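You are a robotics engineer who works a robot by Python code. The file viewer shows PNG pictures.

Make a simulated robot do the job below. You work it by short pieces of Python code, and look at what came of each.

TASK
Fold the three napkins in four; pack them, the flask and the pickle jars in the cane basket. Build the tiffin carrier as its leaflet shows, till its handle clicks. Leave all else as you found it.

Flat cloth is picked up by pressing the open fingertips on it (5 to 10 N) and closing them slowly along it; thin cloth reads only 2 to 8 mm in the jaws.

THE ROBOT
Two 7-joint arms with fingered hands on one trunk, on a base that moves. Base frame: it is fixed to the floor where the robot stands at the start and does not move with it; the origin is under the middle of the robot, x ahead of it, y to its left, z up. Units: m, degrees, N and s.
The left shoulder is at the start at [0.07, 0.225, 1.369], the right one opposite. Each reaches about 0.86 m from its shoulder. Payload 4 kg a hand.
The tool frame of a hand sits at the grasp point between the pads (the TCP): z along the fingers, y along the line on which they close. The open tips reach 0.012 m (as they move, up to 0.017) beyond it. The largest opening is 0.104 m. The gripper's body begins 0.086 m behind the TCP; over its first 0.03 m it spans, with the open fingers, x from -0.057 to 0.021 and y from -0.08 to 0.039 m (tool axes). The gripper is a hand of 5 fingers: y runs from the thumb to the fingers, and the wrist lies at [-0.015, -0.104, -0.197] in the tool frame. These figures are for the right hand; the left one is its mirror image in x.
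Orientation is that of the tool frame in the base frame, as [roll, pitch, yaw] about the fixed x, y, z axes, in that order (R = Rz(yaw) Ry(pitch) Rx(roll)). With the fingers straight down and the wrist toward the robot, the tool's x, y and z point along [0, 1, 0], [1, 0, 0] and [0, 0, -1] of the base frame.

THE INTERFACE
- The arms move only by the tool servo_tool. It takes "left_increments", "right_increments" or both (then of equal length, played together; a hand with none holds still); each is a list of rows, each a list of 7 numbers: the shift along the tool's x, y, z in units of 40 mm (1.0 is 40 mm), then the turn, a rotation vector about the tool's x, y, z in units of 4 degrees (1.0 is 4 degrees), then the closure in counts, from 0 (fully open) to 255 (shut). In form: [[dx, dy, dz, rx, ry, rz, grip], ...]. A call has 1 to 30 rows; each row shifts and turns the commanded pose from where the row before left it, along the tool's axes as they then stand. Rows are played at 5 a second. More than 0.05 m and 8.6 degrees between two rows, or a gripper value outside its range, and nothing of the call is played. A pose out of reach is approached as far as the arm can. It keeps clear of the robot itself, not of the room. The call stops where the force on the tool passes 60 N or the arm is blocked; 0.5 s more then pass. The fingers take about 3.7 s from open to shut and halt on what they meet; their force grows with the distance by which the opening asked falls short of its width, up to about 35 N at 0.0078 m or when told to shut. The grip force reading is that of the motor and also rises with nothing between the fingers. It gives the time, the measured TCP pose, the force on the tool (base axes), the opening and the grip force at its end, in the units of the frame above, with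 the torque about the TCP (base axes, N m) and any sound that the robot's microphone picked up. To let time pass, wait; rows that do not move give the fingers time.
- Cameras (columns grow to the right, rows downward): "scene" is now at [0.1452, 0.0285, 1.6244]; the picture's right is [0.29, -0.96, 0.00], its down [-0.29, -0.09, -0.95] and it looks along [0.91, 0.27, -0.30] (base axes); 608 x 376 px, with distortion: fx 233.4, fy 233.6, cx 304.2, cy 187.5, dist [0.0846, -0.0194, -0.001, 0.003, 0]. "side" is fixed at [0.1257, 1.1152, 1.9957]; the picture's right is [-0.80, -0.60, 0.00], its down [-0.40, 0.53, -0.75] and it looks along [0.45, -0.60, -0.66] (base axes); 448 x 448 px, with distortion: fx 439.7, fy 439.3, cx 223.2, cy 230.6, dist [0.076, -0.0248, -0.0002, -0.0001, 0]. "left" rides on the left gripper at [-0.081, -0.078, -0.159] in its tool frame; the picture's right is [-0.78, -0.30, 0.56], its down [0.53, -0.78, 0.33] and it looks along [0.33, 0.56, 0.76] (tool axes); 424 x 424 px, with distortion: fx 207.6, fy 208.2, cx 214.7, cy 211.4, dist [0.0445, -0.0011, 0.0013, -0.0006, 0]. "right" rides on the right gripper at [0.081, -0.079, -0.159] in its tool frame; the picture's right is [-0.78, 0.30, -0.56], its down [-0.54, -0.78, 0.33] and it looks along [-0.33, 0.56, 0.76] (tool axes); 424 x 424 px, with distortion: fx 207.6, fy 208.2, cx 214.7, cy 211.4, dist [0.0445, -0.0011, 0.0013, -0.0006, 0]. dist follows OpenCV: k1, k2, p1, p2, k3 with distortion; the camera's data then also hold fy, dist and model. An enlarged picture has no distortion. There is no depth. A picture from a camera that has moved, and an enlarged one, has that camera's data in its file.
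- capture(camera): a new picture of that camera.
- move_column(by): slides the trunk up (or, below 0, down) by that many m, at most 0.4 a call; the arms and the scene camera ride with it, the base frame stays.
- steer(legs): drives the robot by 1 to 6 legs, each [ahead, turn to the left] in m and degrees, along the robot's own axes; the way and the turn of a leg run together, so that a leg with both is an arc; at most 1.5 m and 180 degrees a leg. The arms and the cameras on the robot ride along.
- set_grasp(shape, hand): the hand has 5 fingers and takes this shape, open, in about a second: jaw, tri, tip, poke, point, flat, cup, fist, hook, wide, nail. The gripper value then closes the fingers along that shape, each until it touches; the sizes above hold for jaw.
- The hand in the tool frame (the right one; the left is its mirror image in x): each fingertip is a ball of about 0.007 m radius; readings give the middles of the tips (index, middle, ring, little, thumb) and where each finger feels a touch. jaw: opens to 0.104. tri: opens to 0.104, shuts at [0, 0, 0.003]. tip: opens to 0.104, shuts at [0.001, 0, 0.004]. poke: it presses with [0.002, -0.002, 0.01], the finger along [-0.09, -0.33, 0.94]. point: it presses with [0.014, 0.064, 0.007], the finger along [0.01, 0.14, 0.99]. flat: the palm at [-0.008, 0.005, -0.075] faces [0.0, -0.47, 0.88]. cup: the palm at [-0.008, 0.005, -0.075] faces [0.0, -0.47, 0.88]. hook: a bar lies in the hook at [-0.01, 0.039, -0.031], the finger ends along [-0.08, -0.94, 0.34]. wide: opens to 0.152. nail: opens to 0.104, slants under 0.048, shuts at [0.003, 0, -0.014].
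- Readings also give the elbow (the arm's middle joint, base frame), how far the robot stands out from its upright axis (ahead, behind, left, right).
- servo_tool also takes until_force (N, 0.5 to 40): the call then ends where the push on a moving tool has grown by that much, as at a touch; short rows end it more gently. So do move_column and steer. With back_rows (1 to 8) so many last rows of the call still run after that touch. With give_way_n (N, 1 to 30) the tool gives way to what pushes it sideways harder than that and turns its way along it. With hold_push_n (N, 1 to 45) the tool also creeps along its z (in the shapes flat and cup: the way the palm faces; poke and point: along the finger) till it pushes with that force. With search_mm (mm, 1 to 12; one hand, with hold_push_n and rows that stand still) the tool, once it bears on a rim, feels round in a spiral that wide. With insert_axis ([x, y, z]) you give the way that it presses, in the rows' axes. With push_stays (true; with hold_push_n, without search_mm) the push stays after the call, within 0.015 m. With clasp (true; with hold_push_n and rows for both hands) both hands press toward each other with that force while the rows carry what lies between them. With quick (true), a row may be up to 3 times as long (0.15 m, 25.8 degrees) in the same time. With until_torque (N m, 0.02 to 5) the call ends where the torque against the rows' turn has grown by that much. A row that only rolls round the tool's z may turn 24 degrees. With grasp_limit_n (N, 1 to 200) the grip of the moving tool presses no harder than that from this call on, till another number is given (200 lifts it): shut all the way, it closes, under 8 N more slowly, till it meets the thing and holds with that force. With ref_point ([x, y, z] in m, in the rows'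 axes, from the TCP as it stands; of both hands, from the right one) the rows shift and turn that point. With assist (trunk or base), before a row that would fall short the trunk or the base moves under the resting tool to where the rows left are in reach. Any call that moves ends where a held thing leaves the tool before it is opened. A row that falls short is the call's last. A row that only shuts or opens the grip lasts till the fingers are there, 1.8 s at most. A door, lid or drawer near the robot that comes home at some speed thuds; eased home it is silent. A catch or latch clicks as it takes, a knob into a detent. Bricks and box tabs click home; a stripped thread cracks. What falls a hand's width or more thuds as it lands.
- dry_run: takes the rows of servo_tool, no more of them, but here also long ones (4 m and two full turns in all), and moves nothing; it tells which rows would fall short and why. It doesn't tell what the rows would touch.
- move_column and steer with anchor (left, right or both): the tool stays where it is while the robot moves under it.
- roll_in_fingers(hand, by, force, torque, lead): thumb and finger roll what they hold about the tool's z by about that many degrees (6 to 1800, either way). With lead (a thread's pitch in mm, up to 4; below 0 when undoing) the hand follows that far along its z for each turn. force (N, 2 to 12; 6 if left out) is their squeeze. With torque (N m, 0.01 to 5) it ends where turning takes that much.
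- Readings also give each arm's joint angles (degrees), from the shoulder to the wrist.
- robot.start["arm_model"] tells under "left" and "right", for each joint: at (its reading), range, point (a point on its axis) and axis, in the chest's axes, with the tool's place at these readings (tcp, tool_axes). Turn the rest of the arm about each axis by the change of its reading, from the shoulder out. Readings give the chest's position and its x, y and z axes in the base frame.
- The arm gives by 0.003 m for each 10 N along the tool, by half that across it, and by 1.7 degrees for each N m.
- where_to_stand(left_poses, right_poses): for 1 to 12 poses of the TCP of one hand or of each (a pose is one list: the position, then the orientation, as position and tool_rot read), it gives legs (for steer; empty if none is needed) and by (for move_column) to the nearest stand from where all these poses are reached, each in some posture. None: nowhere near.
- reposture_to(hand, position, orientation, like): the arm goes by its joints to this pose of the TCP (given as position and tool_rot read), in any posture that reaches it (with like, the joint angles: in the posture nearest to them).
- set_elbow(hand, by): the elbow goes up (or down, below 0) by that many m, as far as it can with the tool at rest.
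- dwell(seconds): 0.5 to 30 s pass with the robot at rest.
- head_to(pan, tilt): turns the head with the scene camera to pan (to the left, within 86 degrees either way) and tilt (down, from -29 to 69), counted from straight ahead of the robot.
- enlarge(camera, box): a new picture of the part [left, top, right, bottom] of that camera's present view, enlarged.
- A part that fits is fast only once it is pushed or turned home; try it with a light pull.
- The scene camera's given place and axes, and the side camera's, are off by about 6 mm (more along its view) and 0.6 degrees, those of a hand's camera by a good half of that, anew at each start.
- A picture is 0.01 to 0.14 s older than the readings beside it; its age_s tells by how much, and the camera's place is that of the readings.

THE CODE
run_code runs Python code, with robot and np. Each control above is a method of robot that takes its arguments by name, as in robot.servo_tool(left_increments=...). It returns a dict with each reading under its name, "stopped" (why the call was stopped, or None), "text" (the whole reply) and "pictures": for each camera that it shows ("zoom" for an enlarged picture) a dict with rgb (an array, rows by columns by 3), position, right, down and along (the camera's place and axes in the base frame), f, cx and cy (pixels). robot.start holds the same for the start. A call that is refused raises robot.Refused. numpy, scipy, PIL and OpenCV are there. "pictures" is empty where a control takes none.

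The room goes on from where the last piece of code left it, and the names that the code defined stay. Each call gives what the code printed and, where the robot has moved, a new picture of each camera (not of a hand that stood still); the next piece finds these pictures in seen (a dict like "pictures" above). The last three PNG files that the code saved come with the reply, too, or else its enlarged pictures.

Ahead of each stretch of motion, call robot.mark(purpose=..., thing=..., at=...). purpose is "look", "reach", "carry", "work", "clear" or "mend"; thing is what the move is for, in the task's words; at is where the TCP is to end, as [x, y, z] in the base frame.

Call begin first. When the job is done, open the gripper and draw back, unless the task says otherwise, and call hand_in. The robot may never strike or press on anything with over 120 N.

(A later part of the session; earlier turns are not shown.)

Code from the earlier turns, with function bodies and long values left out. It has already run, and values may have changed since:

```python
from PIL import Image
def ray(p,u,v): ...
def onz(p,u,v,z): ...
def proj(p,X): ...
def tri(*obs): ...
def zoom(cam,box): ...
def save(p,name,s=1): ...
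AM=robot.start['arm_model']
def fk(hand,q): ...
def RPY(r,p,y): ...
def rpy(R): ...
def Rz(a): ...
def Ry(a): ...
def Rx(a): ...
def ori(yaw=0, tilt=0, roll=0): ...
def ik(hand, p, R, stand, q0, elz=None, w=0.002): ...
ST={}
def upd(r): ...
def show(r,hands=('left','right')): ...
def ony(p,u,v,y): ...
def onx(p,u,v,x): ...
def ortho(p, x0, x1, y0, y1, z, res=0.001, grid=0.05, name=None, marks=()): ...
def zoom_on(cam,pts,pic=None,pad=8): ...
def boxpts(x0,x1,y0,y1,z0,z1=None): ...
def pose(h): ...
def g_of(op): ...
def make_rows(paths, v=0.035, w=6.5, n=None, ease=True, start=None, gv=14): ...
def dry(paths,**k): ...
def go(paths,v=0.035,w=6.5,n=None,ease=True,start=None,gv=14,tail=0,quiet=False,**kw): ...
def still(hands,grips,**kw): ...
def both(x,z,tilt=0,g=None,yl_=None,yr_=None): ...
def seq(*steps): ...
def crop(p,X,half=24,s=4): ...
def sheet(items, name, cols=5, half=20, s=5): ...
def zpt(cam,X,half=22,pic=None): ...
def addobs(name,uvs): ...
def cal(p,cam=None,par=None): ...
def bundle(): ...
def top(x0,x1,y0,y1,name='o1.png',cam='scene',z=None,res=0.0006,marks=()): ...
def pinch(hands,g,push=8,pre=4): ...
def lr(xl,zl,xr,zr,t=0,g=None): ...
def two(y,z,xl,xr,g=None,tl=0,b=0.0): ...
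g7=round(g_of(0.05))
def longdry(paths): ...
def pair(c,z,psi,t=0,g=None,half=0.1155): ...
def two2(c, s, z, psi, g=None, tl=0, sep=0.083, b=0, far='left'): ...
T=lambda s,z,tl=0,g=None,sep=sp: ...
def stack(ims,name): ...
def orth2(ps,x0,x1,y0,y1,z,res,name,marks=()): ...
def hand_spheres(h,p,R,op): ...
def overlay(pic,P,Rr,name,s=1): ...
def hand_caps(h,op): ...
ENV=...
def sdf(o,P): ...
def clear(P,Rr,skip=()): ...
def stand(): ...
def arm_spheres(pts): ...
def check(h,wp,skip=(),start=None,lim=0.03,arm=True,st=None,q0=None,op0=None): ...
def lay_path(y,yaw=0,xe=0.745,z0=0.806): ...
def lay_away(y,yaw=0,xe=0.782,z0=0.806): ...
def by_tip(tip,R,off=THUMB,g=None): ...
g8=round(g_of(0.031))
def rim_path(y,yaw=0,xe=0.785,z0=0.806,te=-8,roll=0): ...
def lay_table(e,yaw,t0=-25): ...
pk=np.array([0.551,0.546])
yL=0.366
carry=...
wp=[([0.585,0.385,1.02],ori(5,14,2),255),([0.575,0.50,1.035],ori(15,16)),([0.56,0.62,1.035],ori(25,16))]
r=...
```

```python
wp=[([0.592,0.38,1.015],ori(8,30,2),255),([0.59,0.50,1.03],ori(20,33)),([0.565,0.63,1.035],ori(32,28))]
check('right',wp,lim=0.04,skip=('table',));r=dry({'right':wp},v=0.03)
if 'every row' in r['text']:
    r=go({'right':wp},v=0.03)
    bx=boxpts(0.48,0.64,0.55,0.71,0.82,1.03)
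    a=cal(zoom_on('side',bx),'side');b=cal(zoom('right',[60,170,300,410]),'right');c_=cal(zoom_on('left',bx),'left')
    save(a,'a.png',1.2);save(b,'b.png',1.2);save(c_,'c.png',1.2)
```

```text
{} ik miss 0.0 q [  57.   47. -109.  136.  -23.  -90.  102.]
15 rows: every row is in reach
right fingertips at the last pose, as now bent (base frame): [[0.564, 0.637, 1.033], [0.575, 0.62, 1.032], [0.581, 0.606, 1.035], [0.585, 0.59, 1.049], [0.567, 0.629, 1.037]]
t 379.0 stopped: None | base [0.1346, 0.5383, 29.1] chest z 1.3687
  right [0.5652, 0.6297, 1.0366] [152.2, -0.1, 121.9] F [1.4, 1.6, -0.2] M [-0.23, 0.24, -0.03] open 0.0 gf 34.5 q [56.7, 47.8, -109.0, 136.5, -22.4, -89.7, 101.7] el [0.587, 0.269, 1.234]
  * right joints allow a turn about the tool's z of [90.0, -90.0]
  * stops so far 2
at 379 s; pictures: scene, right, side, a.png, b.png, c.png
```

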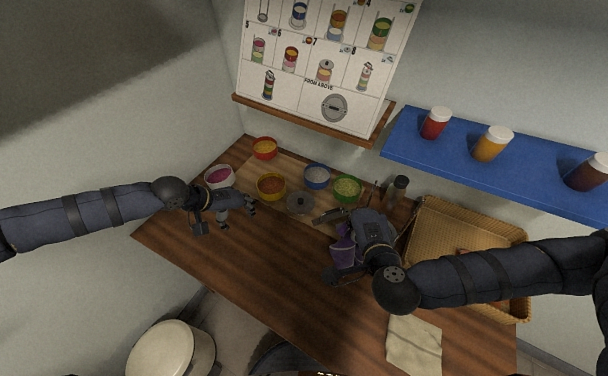

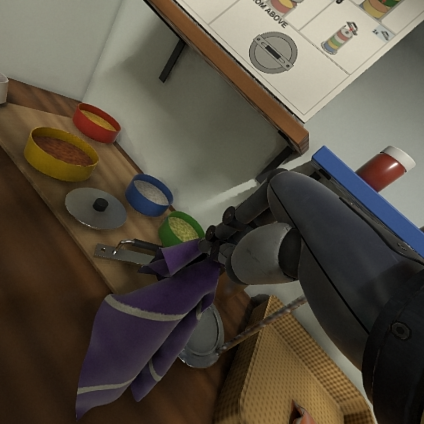

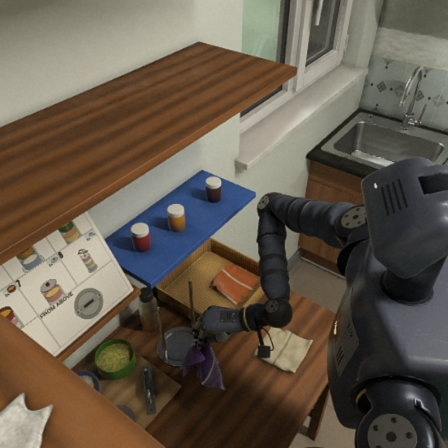

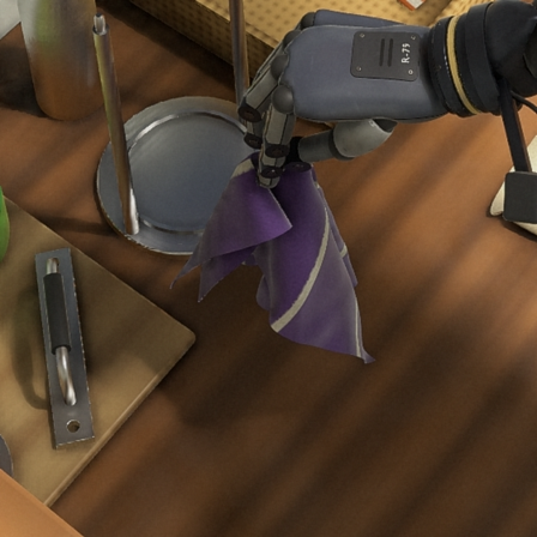

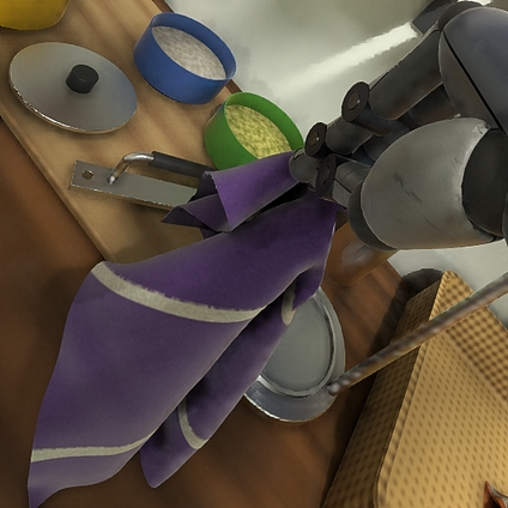

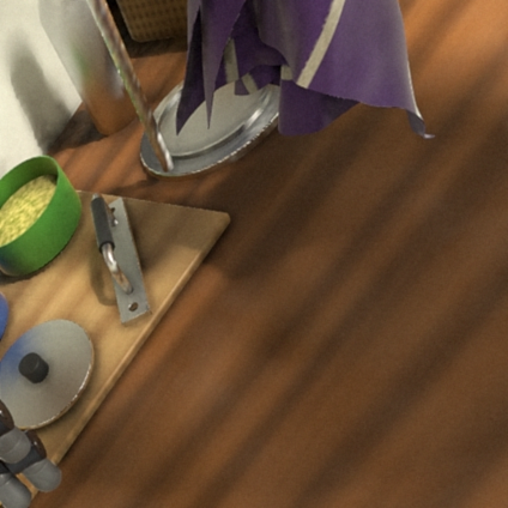

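```python
k=1/1.2
def T3(ua,ub,uc):
    o=[(p,u[0]*k,u[1]*k) for p,u in((a,ua),(b,ub),(c_,uc)) if u];return tri(*o)
print('S1',T3((273,329),(97,268),(300,85)))
print('C1',T3((374,361),(30,506),(433,137)))
print('D1',T3((171,287),(161,221),(177,135)))
print('D2',T3((198,301),(203,238),(210,128)))
print('stripe end near C1',T3((360,358),(30,455),(418,115)))
d=cal(zoom('scene',[305,195,405,295]),'scene');save(d,'d.png')
e_=cal(zoom('left',[270,0,400,130]),'left');save(e_,'e.png',1.2)
```

```text
S1 (array([0.537 , 0.6686, 0.9249]), [0.0013, 0.0007, 0.0013])
C1 (array([0.5031, 0.6067, 0.8336]), [0.0021, 0.0013, 0.0009])
D1 (array([0.616 , 0.6792, 0.9004]), [0.0052, 0.0098, 0.0049])
D2 (array([0.6132, 0.661 , 0.8921]), [0.0116, 0.0132, 0.0025])
stripe end near C1 (array([0.5018, 0.6244, 0.8653]), [0.0022, 0.0012, 0.0013])
at 382 s; pictures: d.png, e.png
```

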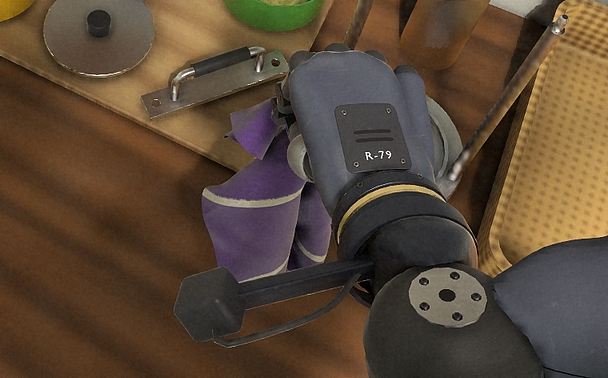

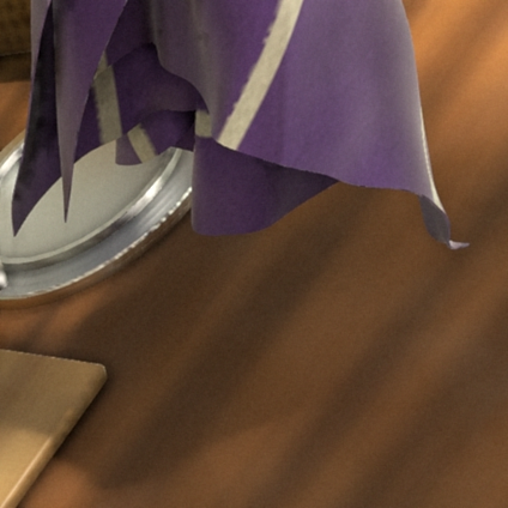

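```python
import inspect
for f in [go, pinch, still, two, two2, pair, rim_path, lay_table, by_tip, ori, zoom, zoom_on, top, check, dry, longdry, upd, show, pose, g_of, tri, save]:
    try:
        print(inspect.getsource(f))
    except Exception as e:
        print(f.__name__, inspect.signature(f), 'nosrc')
for c in ['scene','side','left','right']:
    r=robot.capture(camera=c)
    p=r['pictures'][c]
    save(p,'cap_'+c,2)
```

```text
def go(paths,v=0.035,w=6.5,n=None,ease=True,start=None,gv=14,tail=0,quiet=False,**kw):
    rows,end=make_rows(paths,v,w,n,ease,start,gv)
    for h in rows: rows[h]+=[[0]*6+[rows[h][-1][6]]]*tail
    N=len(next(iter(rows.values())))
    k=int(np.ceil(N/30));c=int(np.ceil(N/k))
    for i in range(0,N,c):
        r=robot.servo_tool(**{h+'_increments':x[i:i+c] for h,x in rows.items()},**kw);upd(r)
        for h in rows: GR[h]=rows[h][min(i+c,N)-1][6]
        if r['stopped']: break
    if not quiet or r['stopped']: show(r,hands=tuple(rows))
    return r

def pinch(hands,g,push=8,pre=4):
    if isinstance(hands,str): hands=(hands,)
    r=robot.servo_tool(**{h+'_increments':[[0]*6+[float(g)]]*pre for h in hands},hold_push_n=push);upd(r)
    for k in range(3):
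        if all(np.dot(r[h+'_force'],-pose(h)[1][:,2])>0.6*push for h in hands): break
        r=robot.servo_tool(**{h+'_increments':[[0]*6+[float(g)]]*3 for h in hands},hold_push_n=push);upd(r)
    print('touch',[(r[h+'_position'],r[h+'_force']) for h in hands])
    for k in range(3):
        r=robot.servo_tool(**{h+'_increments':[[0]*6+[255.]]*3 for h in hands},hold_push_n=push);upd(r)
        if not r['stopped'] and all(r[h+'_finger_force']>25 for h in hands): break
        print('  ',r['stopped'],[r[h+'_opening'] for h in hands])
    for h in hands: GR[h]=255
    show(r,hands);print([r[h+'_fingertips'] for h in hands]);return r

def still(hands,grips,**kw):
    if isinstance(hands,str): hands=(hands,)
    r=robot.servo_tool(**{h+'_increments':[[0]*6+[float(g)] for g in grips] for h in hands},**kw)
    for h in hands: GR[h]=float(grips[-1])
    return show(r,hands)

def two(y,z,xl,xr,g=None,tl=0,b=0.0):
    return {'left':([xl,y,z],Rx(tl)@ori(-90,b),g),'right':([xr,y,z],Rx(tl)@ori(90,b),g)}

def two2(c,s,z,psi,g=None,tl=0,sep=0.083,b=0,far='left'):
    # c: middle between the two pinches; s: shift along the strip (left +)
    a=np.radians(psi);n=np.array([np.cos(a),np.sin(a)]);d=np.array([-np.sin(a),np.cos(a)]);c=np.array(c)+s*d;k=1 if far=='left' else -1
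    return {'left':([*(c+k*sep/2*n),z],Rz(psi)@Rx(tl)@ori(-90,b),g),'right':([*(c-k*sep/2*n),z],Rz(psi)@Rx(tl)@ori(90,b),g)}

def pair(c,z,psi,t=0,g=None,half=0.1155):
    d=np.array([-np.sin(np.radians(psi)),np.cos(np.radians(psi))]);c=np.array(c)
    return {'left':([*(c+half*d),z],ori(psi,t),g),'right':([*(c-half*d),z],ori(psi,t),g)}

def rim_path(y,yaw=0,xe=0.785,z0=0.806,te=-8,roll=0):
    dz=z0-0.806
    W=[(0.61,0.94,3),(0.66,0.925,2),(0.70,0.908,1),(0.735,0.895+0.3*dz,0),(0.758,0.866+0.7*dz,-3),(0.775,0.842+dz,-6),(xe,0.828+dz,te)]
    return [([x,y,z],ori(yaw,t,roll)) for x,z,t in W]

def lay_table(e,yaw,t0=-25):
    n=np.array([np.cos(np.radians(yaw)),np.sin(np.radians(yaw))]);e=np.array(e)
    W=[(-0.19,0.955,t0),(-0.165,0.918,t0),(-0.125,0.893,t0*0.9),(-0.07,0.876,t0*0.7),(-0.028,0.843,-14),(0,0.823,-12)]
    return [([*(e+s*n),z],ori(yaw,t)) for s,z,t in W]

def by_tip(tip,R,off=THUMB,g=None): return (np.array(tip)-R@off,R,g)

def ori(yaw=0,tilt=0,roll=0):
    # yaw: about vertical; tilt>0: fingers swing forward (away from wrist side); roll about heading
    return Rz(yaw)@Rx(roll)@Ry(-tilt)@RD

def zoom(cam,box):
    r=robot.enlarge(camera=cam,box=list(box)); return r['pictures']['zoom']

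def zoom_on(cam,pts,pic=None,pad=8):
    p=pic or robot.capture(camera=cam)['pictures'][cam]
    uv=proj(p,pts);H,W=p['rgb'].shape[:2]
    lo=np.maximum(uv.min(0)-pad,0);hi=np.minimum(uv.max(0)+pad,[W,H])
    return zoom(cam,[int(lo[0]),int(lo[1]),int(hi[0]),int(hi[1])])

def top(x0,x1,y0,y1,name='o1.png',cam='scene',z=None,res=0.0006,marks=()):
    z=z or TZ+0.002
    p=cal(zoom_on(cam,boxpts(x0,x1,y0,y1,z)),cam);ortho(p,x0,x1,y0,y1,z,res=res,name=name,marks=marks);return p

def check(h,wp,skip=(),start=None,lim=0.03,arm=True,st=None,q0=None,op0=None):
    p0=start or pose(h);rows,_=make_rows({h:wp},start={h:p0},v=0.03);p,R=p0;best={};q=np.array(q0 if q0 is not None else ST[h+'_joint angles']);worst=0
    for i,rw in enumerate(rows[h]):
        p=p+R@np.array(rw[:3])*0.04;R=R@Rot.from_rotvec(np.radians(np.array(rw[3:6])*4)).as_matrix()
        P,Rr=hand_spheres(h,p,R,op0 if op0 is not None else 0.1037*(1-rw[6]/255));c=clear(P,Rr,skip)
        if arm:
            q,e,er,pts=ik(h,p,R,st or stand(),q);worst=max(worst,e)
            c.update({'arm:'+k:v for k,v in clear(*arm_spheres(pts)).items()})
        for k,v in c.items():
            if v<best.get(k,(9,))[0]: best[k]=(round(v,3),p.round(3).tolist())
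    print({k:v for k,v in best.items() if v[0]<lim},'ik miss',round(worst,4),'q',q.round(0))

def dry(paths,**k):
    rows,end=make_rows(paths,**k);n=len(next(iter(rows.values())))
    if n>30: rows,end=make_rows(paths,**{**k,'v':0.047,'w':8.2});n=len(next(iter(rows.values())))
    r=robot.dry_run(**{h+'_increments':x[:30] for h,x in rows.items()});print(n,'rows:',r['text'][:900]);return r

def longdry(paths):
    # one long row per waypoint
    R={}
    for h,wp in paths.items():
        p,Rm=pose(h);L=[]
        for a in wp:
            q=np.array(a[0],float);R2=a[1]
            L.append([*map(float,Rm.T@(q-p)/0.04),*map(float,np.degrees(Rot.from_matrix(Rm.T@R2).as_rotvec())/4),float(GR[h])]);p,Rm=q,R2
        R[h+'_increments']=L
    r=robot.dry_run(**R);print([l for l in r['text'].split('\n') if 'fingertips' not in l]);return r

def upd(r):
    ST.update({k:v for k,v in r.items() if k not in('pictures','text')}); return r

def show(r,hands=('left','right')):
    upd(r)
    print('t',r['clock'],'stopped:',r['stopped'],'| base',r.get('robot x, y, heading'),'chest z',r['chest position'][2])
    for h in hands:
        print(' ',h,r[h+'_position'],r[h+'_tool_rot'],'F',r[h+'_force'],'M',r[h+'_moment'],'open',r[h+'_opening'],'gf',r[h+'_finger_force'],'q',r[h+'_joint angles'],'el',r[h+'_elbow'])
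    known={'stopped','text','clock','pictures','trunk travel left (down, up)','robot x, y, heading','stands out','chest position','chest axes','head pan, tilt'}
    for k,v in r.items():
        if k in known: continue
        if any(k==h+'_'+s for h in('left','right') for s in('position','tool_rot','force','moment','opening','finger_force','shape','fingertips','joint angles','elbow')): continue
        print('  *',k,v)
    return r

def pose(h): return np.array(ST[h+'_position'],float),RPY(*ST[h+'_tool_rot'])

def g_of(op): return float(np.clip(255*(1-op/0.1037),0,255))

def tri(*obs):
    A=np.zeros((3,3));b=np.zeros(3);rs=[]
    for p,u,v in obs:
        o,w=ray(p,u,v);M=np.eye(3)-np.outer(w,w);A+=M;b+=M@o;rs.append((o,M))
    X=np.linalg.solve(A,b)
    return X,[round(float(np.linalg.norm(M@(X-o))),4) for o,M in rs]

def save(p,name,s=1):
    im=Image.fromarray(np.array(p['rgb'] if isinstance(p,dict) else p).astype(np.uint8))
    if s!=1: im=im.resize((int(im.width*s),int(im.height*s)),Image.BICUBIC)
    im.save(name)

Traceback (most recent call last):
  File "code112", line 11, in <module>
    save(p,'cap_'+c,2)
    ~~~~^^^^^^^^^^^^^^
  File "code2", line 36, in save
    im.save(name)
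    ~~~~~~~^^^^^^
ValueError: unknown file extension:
at 382 s; pictures: none, as the robot has not moved
```

```python
P={}
for c in ['scene','side','left','right']:
    r=robot.capture(camera=c)
    P[c]=r['pictures'][c]
save(P['scene'],'a.png',2);save(P['side'],'b.png',2)
save(np.hstack([P['left']['rgb'],P['right']['rgb']]),'c.png',2)
print(ST['left_position'],ST['right_position'])
```

```text
[0.4605, 0.93, 0.9652] [0.5652, 0.6297, 1.0366]
at 382 s; pictures: a.png, b.png, c.png
```

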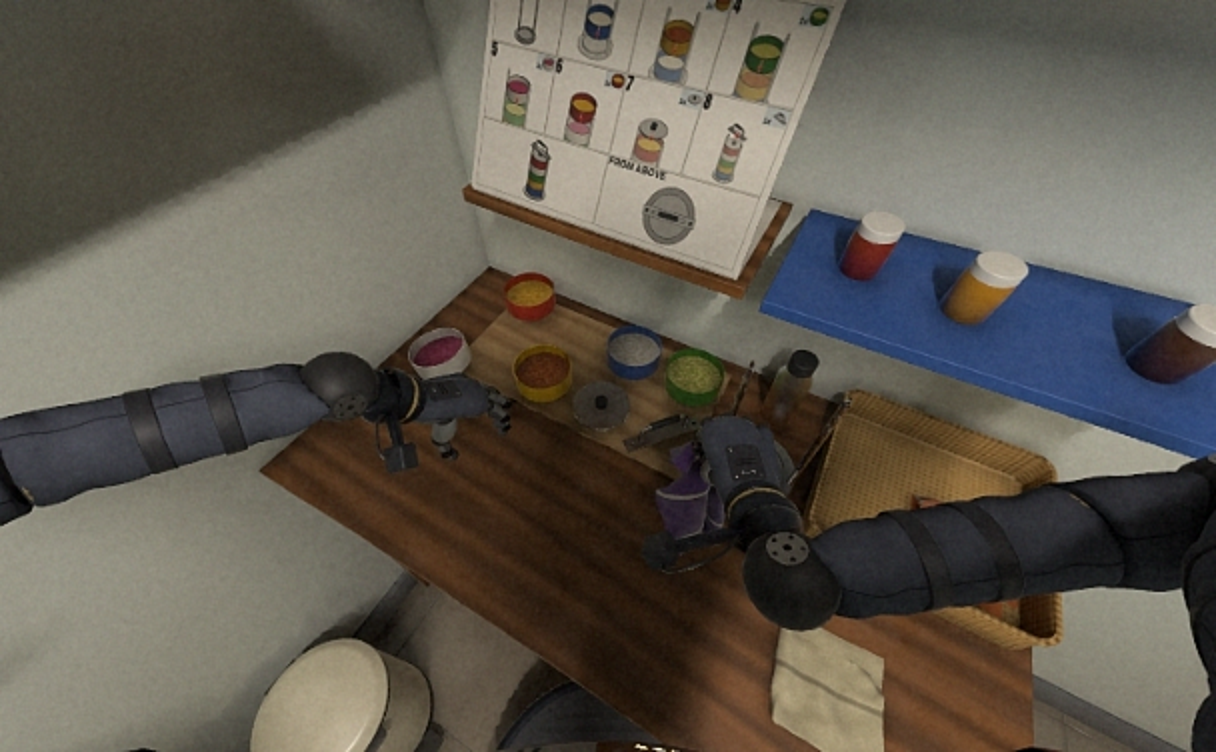

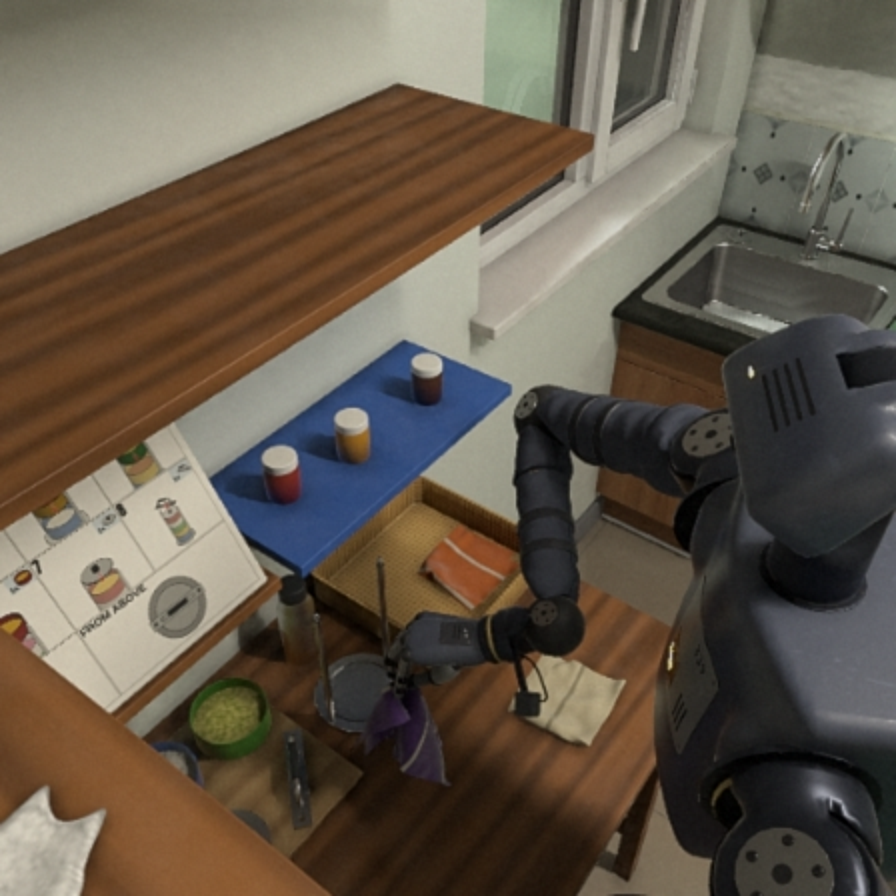

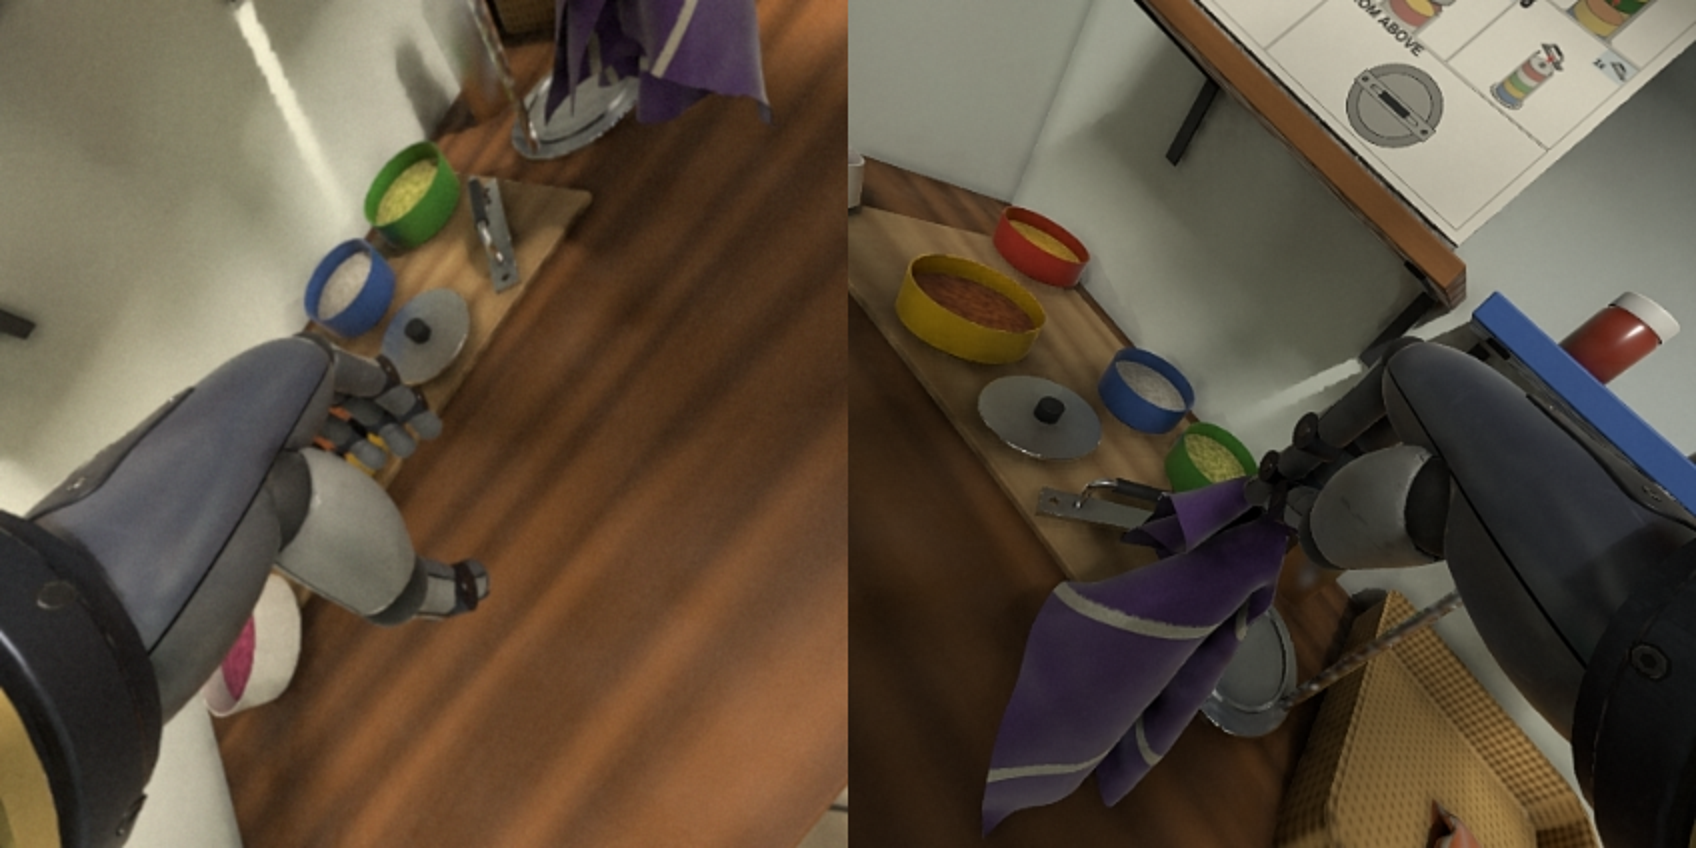

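```python
zl=zoom('left',[250,0,410,110]);zr=zoom('right',[50,210,250,424]);zs=zoom('side',[165,320,245,400]);zc=zoom('scene',[310,205,390,285])
print([z['rgb'].shape for z in (zl,zr,zs,zc)])
def fit(a,h=700):
    im=Image.fromarray(np.array(a).astype(np.uint8));return np.array(im.resize((int(im.width*h/im.height),h),Image.BICUBIC))
save(zl,'a.png');save(zr,'b.png');save(np.hstack([fit(zs['rgb']),fit(zc['rgb'])]),'c.png')
print(list(ENV.keys()))
print(ENV)
```

```text
[(424, 424, 3), (424, 424, 3), (448, 448, 3), (378, 608, 3)]
['table', 'wall', 'wallL', 'blue', 'leafshelf', 'leaflet', 'upper', 'upperL', 'bkF', 'bkB', 'bkR', 'bkL', 'bkfloor', 'rodL', 'rodR', 'framebase', 'flask', 'jred', 'jyel', 'jbrn', 'board', 'br0.215', 'bv0.215', 'br0.58', 'bv0.58', 'br0.715', 'bv0.715', 'br1.12', 'bv1.12']
{'table': ('b', [0.29, 0.145, 0.76], [0.95, 1.32, 0.8]), 'wall': ('b', [0.95, -1, 0], [1.2, 2, 2.5]), 'wallL': ('b', [-2, 1.33, 0], [1.2, 1.5, 2.5]), 'blue': ('b', [0.713, 0.158, 1.15], [0.95, 0.637, 1.17]), 'leafshelf': ('b', [0.718, 0.662, 1.15], [0.95, 1.18, 1.172]), 'leaflet': ('b', [0.73, 0.68, 1.17], [0.95, 1.17, 1.45]), 'upper': ('b', [0.63, 0.14, 1.555], [0.95, 1.33, 1.59]), 'upperL': ('b', [-1.5, 1.07, 1.555], [0.95, 1.33, 1.59]), 'bkF': ('b', [0.619, 0.157, 0.8], [0.627, 0.457, 0.864]), 'bkB': ('b', [0.908, 0.157, 0.8], [0.916, 0.457, 0.864]), 'bkR': ('b', [0.619, 0.156, 0.8], [0.916, 0.164, 0.864]), 'bkL': ('b', [0.619, 0.45, 0.8], [0.916, 0.458, 0.864]), 'bkfloor': ('b', [0.62, 0.157, 0.8], [0.915, 0.457, 0.806]), 'rodL': ('c', [0.7195, 0.6202], 0.0055, 0.8, 1.061), 'rodR': ('c', [0.7154, 0.4926], 0.0055, 0.8, 1.061), 'framebase': ('c', [0.7175, 0.5564], 0.072, 0.8, 0.813), 'flask': ('c', [0.845, 0.554], 0.026, 0.8, 0.969), 'jred': ('c', [0.822, 0.5526], 0.021, 1.17,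 1.238), 'jyel': ('c', [0.8016, 0.4355], 0.021, 1.17, 1.238), 'jbrn': ('c', [0.7987, 0.2682], 0.021, 1.17, 1.238), 'board': ('b', [0.622, 0.655, 0.8], [0.92, 1.21, 0.809]), 'br0.215': ('b', [0.77, 0.20299999999999999, 1.135], [0.95, 0.227, 1.15]), 'bv0.215': ('b', [0.935, 0.20299999999999999, 1.02], [0.95, 0.227, 1.15]), 'br0.58': ('b', [0.77, 0.568, 1.135], [0.95, 0.592, 1.15]), 'bv0.58': ('b', [0.935, 0.568, 1.02], [0.95, 0.592, 1.15]), 'br0.715': ('b', [0.77, 0.703, 1.135], [0.95, 0.727, 1.15]), 'bv0.715': ('b', [0.935, 0.703, 1.02], [0.95, 0.727, 1.15]), 'br1.12': ('b', [0.77, 1.108, 1.135], [0.95, 1.1320000000000001, 1.15]), 'bv1.12': ('b', [0.935, 1.108, 1.02], [0.95, 1.1320000000000001, 1.15])}
at 382 s; pictures: a.png, b.png, c.png
```

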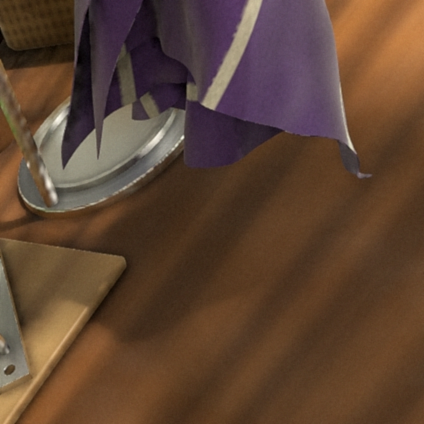

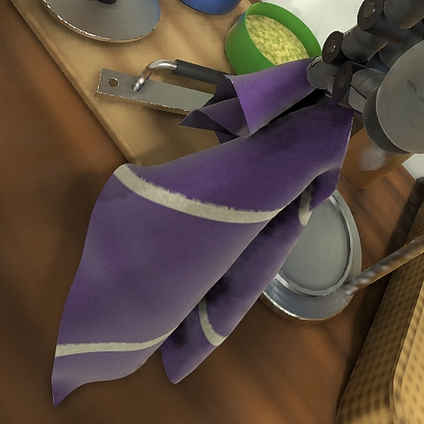

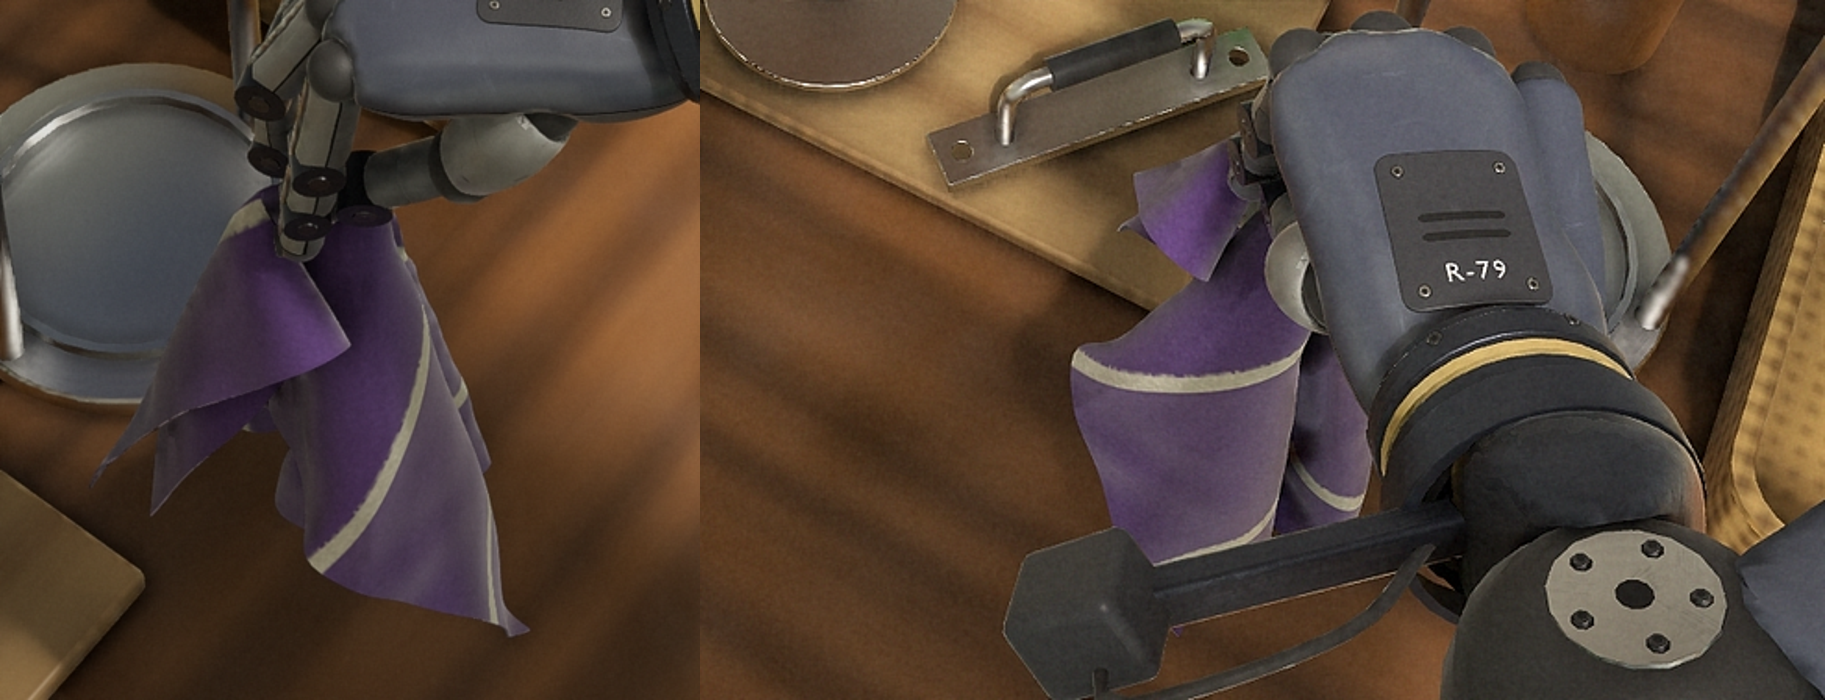

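```python
print(ST['trunk travel left (down, up)'],AM['left']['range'],AM['right']['range'])
C1=np.array([0.503,0.607,0.834])
pts=[C1+d for d in ([0,0,-0.01],[0.03,0.04,0.06],[0.03,-0.05,0.06],[-0.02,0,0.03])]
Z={c:cal(zoom_on(c,pts,pad=6),c) for c in ('left','right','side')}
for c in Z: print(c,Z[c]['rgb'].shape,proj(Z[c],[C1]).round(1))
save(Z['left'],'a.png',2);save(Z['right'],'b.png',2);save(Z['side'],'c.png',2)
```

```text
[-0.864, 0.076] [[-66.0, 170.0], [-23.0, 147.0], [-147.0, 147.0], [2.0, 144.0], [-164.0, 164.0], [-115.0, 115.0], [-172.0, 172.0]] [[-66.0, 170.0], [-23.0, 147.0], [-147.0, 147.0], [2.0, 144.0], [-164.0, 164.0], [-115.0, 115.0], [-172.0, 172.0]]
left (424, 424, 3) [[294.2 324.7]]
right (424, 424, 3) [[ 71.1 364.5]]
side (448, 448, 3) [[302.2 364.8]]
at 382 s; pictures: a.png, b.png, c.png
```

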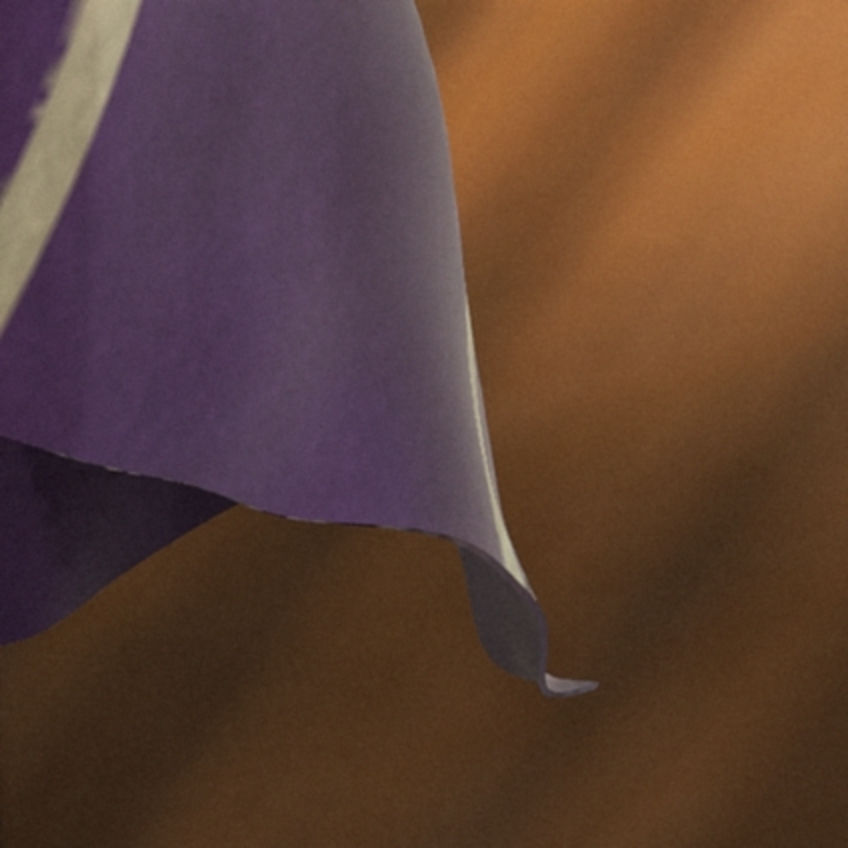

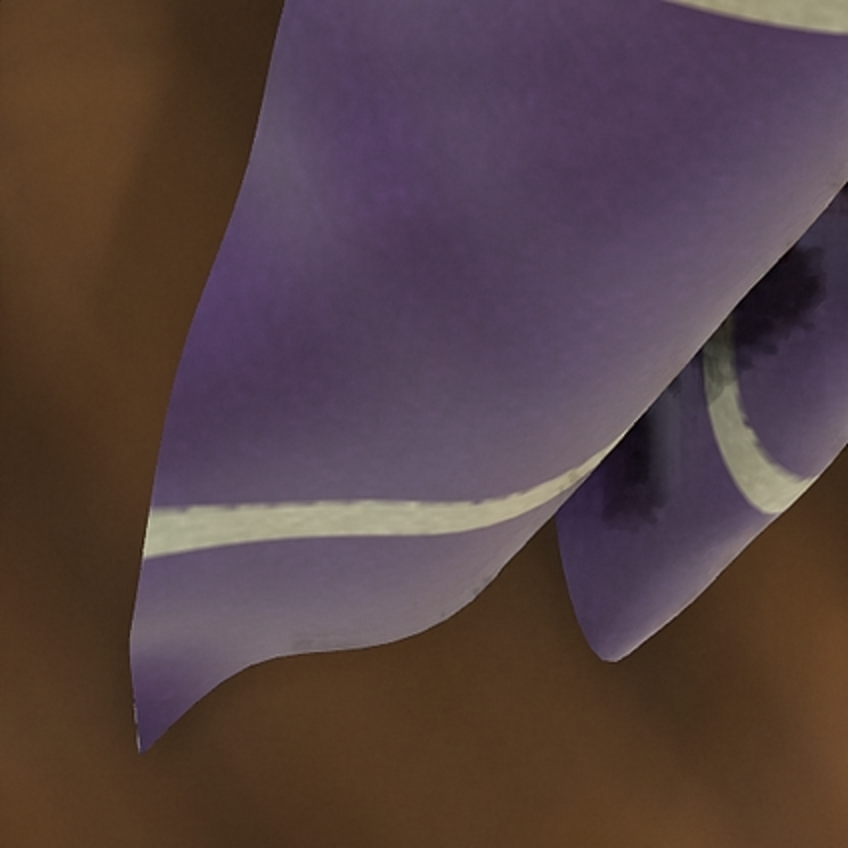

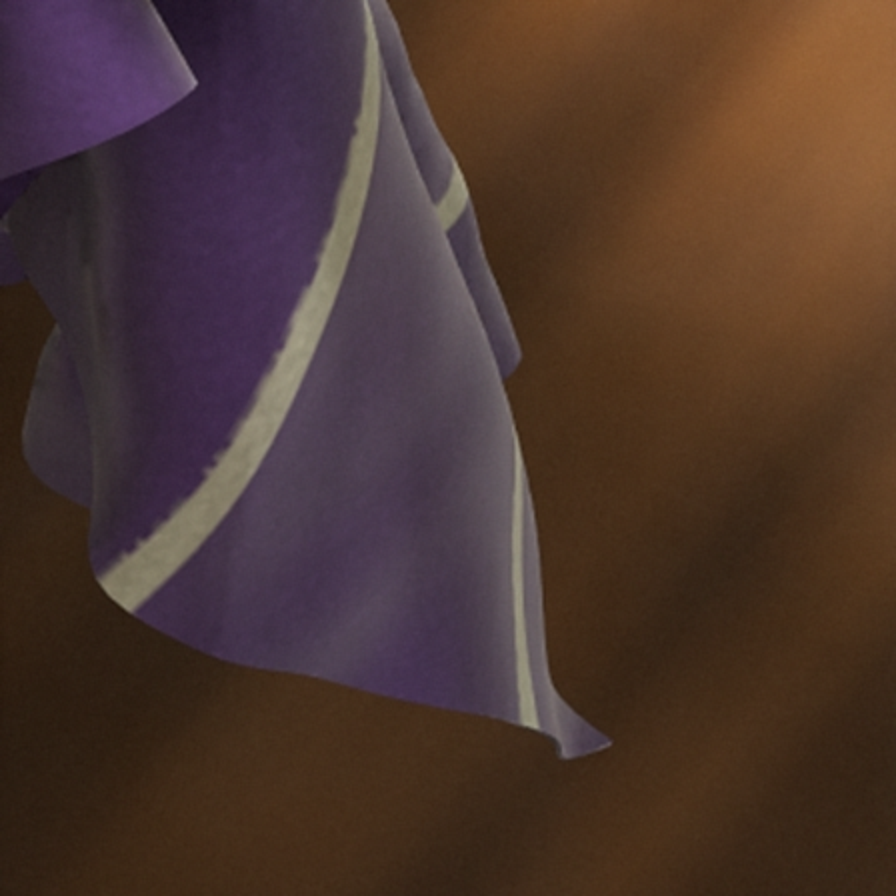

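```python
def T(**k): return tri(*[(Z[c],u/2,v/2) for c,(u,v) in k.items()])
print('C1',T(left=(598,686),right=(141,752),side=(612,743)))
print('stripe end',T(left=(525,585),right=(146,533),side=(528,725)))
# sample second edge: right-camera points vs left-camera curve
def match(ca,pa,cb,curve):
    cv=np.array(curve,float);S=np.concatenate([np.linspace(cv[i],cv[i+1],30) for i in range(len(cv)-1)])
    best=min(((tri((Z[ca],pa[0]/2,pa[1]/2),(Z[cb],s[0]/2,s[1]/2)),s) for s in S),key=lambda a:sum(a[0][1]))
    return best[0][0].round(4),best[0][1],best[1].round()
for pa in [(240,520),(330,518),(440,518),(520,500)]:
    print('stripe',match('right',pa,'side',[(528,725),(520,640),(516,540),(516,440)]))
for pa in [(200,698),(260,664),(360,648),(440,622)]:
    print('edge',match('right',pa,'left',[(598,686),(545,695),(500,668),(475,625),(460,545)]))
for pa in [(131,640),(165,430),(200,310)]:
    print('edge1',match('right',pa,'left',[(545,690),(545,620),(500,565),(440,532),(290,518),(130,470)]))
```

```text
C1 (array([0.5035, 0.6046, 0.8263]), [0.0007, 0.0007, 0.0001])
stripe end (array([0.5028, 0.6243, 0.8601]), [0.0015, 0.0011, 0.0004])
stripe (array([0.509 , 0.6183, 0.868 ]), [0.0, 0.0], array([520., 640.]))
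stripe (array([0.5149, 0.6112, 0.8716]), [0.0001, 0.0001], array([517., 564.]))
stripe (array([0.5219, 0.602 , 0.8767]), [0.0001, 0.0001], array([516., 468.]))
stripe (array([0.5273, 0.5972, 0.8765]), [0.0028, 0.0028], array([516., 440.]))
edge (array([0.5118, 0.6042, 0.826 ]), [0.0, 0.0], array([523., 682.]))
edge (array([0.5176, 0.602 , 0.8293]), [0.0, 0.0], array([486., 644.]))
edge (array([0.5251, 0.5943, 0.8347]), [0.0, 0.0], array([462., 556.]))
edge (array([0.5322, 0.588 , 0.8309]), [0.0033, 0.0033], array([460., 545.]))
edge1 (array([0.5031, 0.6162, 0.8438]), [0.0, 0.0], array([545., 644.]))
edge1 (array([0.5055, 0.6322, 0.8736]), [0.0, 0.0], array([446., 535.]))
edge1 (array([0.5109, 0.6401, 0.8827]), [0.0, 0.0], array([352., 524.]))
at 382 s; pictures: none, as the robot has not moved
```

```python
pr,Rr_=pose('right');up=np.array([0,0,0.07])
Rg=ori(38,0,-86);pt=np.array([0.514,0.608,0.850])+up
pre=pt-0.06*Rg[:,2]
wl=[([0.45,0.80,0.96],ori(5,0,-45),g7),(pre,Rg,g7)]
check('left',wl,lim=0.06)
check('right',[(pr+up,Rr_)],lim=0.06)
dry({'left':wl,'right':[(pr+up/2,Rr_),(pr+up,Rr_)]})
longdry({'left':wl+[(pt,Rg),([0.49,0.70,1.05],ori(20,10,-45)),([0.50,0.75,1.2],ori(0,25,-10))]})
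```

```text
{} ik miss 0.0 q [ 10.  29. -76.  89.  69.  33.  43.]
{} ik miss 0.0134 q [ 58.  48. -98. 143. -13. -95.  93.]
19 rows: right hand would fall short: row 16, 17, 19 (row 16: joint 4 at its end (1 is at the shoulder); short by 0.005 m and 0.0 degrees; the last pose is in reach with the trunk moved by 0.05 m; with assist the robot looks for a place from which the rows are in reach)
left fingertips at the last pose, as now bent (base frame): [[0.508, 0.674, 0.93], [0.507, 0.675, 0.913], [0.504, 0.679, 0.896], [0.498, 0.69, 0.882], [0.448, 0.629, 0.924]]
right fingertips at the last pose, as now bent (base frame): [[0.565, 0.636, 1.103], [0.575, 0.62, 1.102], [0.581, 0.605, 1.105], [0.585, 0.59, 1.119], [0.567, 0.629, 1.107]]
['every row is in reach']
at 382 s; pictures: scene, side
```

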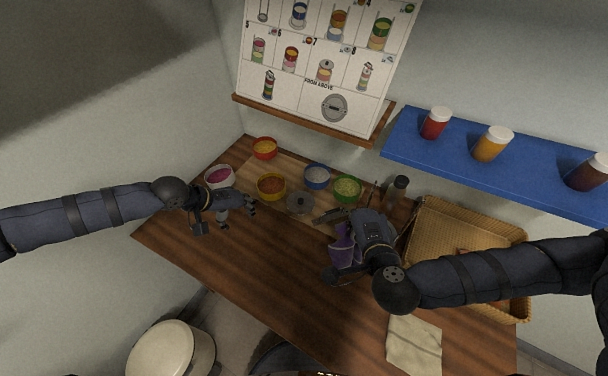

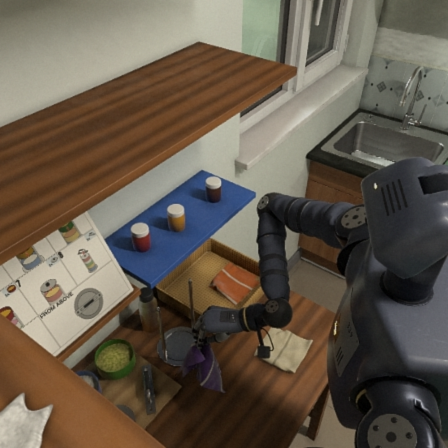

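```python
def hh(pl,pr,ol=0.05,orr=0.0):
    A,ra=hand_spheres('left',np.array(pl[0]),pl[1],ol);B,rb=hand_spheres('right',np.array(pr[0]),pr[1],orr)
    return round(float((np.linalg.norm(A[:,None]-B[None],axis=2)-ra[:,None]-rb[None]).min()),3)
up=np.array([0,0.04,0.06]);pt=np.array([0.514,0.608,0.850])+up;pre=pt-0.065*Rg[:,2]
wl=[([0.45,0.83,0.955],ori(5,0,-50),g7),(pre,Rg,g7)]
wr=[(pr+up*0.9,Rr_),(pr+up,Rr_)]
print(hh(wl[0],wr[0]),hh(wl[1],wr[1]),hh((pt,Rg),wr[1]))
check('left',wl+[(pt,Rg)],lim=0.07)
r=dry({'left':wl,'right':wr})
if 'every row' in r['text'] and min(hh(wl[0],wr[0]),hh(wl[1],wr[1]))>0.02:
    robot.mark(purpose='reach',thing='corner of the purple napkin',at=pt.tolist())
    go({'left':wl,'right':wr},tail=2)
```

```text
0.204 0.171 0.158
{'table': (0.058, [0.514, 0.648, 0.91]), 'arm:table': (0.067, [0.514, 0.648, 0.91])} ik miss 0.0 q [-13.   3. -29.  81. 139. -23. -58.]
19 rows: every row is in reach
left fingertips at the last pose, as now bent (base frame): [[0.505, 0.718, 0.92], [0.504, 0.719, 0.903], [0.501, 0.723, 0.887], [0.494, 0.734, 0.872], [0.445, 0.673, 0.914]]
right fingertips at the last pose, as now bent (base frame): [[0.564, 0.676, 1.093], [0.575, 0.66, 1.092], [0.581, 0.645, 1.095], [0.585, 0.63, 1.109], [0.567, 0.669, 1.097]]
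t 386.7 stopped: None | base [0.1346, 0.5383, 29.1] chest z 1.3692
  left [0.4732, 0.6982, 0.9146] [180.0, 85.9, 127.9] F [0.5, -2.6, -0.3] M [0.03, -0.15, 0.09] open 0.0503 gf 0.0 q [-16.6, 11.0, -26.1, 87.0, 139.3, -25.5, -53.4] el [-0.009, 0.779, 1.052]
  right [0.5657, 0.6693, 1.0963] [152.1, -0.1, 121.9] F [0.3, -0.4, 0.1] M [0.0, 0.18, 0.08] open 0.0 gf 35.3 q [63.2, 41.2, -101.5, 139.4, -9.6, -96.5, 96.2] el [0.605, 0.313, 1.248]
  * left_mean force [0.19, -2.66, 0.24]
  * right_mean force [0.3, -0.57, -0.1]
  * left joints allow a turn about the tool's z of [130.0, -220.0]
  * right joints allow a turn about the tool's z of [20.0, -100.0]
  * stops so far 2
at 387 s; pictures: scene, right, left, side
```

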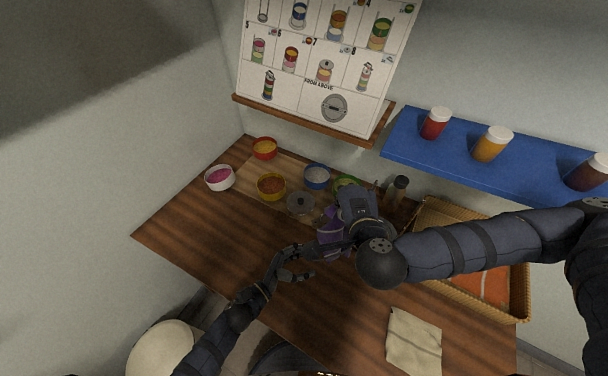

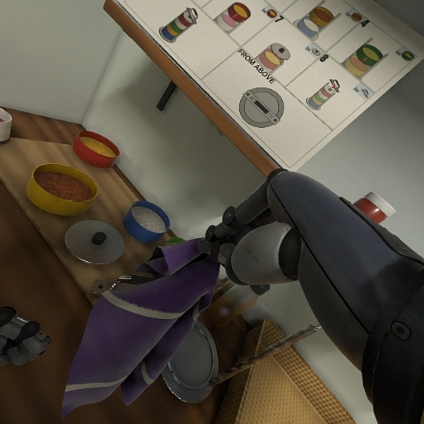

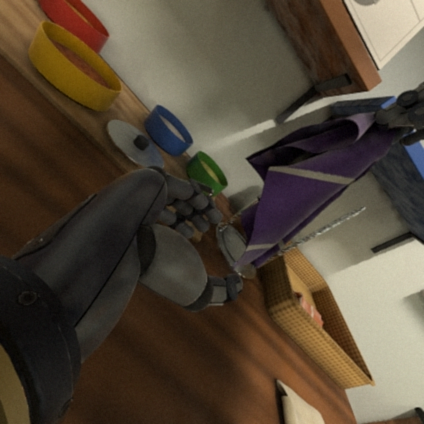

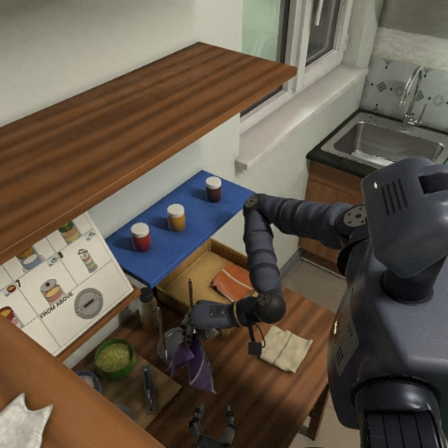

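```python
C1=np.array([0.5035,0.6046,0.8263])+up
pts=[C1+d for d in ([0,0,-0.02],[0.03,0.04,0.06],[0.03,-0.05,0.06],[-0.03,0,0.03])]
Z={c:cal(zoom_on(c,pts,pad=6),c) for c in ('left','right','side')}
for c in Z: print(c,(2*proj(Z[c],[C1,pt])).round(1))
save(Z['left'],'a.png',2);save(Z['right'],'b.png',2);save(Z['side'],'c.png',2)
```

```text
left [[184.8 689.7]
 [323.3 525.2]]
right [[222.  766. ]
 [343.  624.6]]
side [[575.8 710.7]
 [499.7 600.9]]
at 387 s; pictures: a.png, b.png, c.png
```

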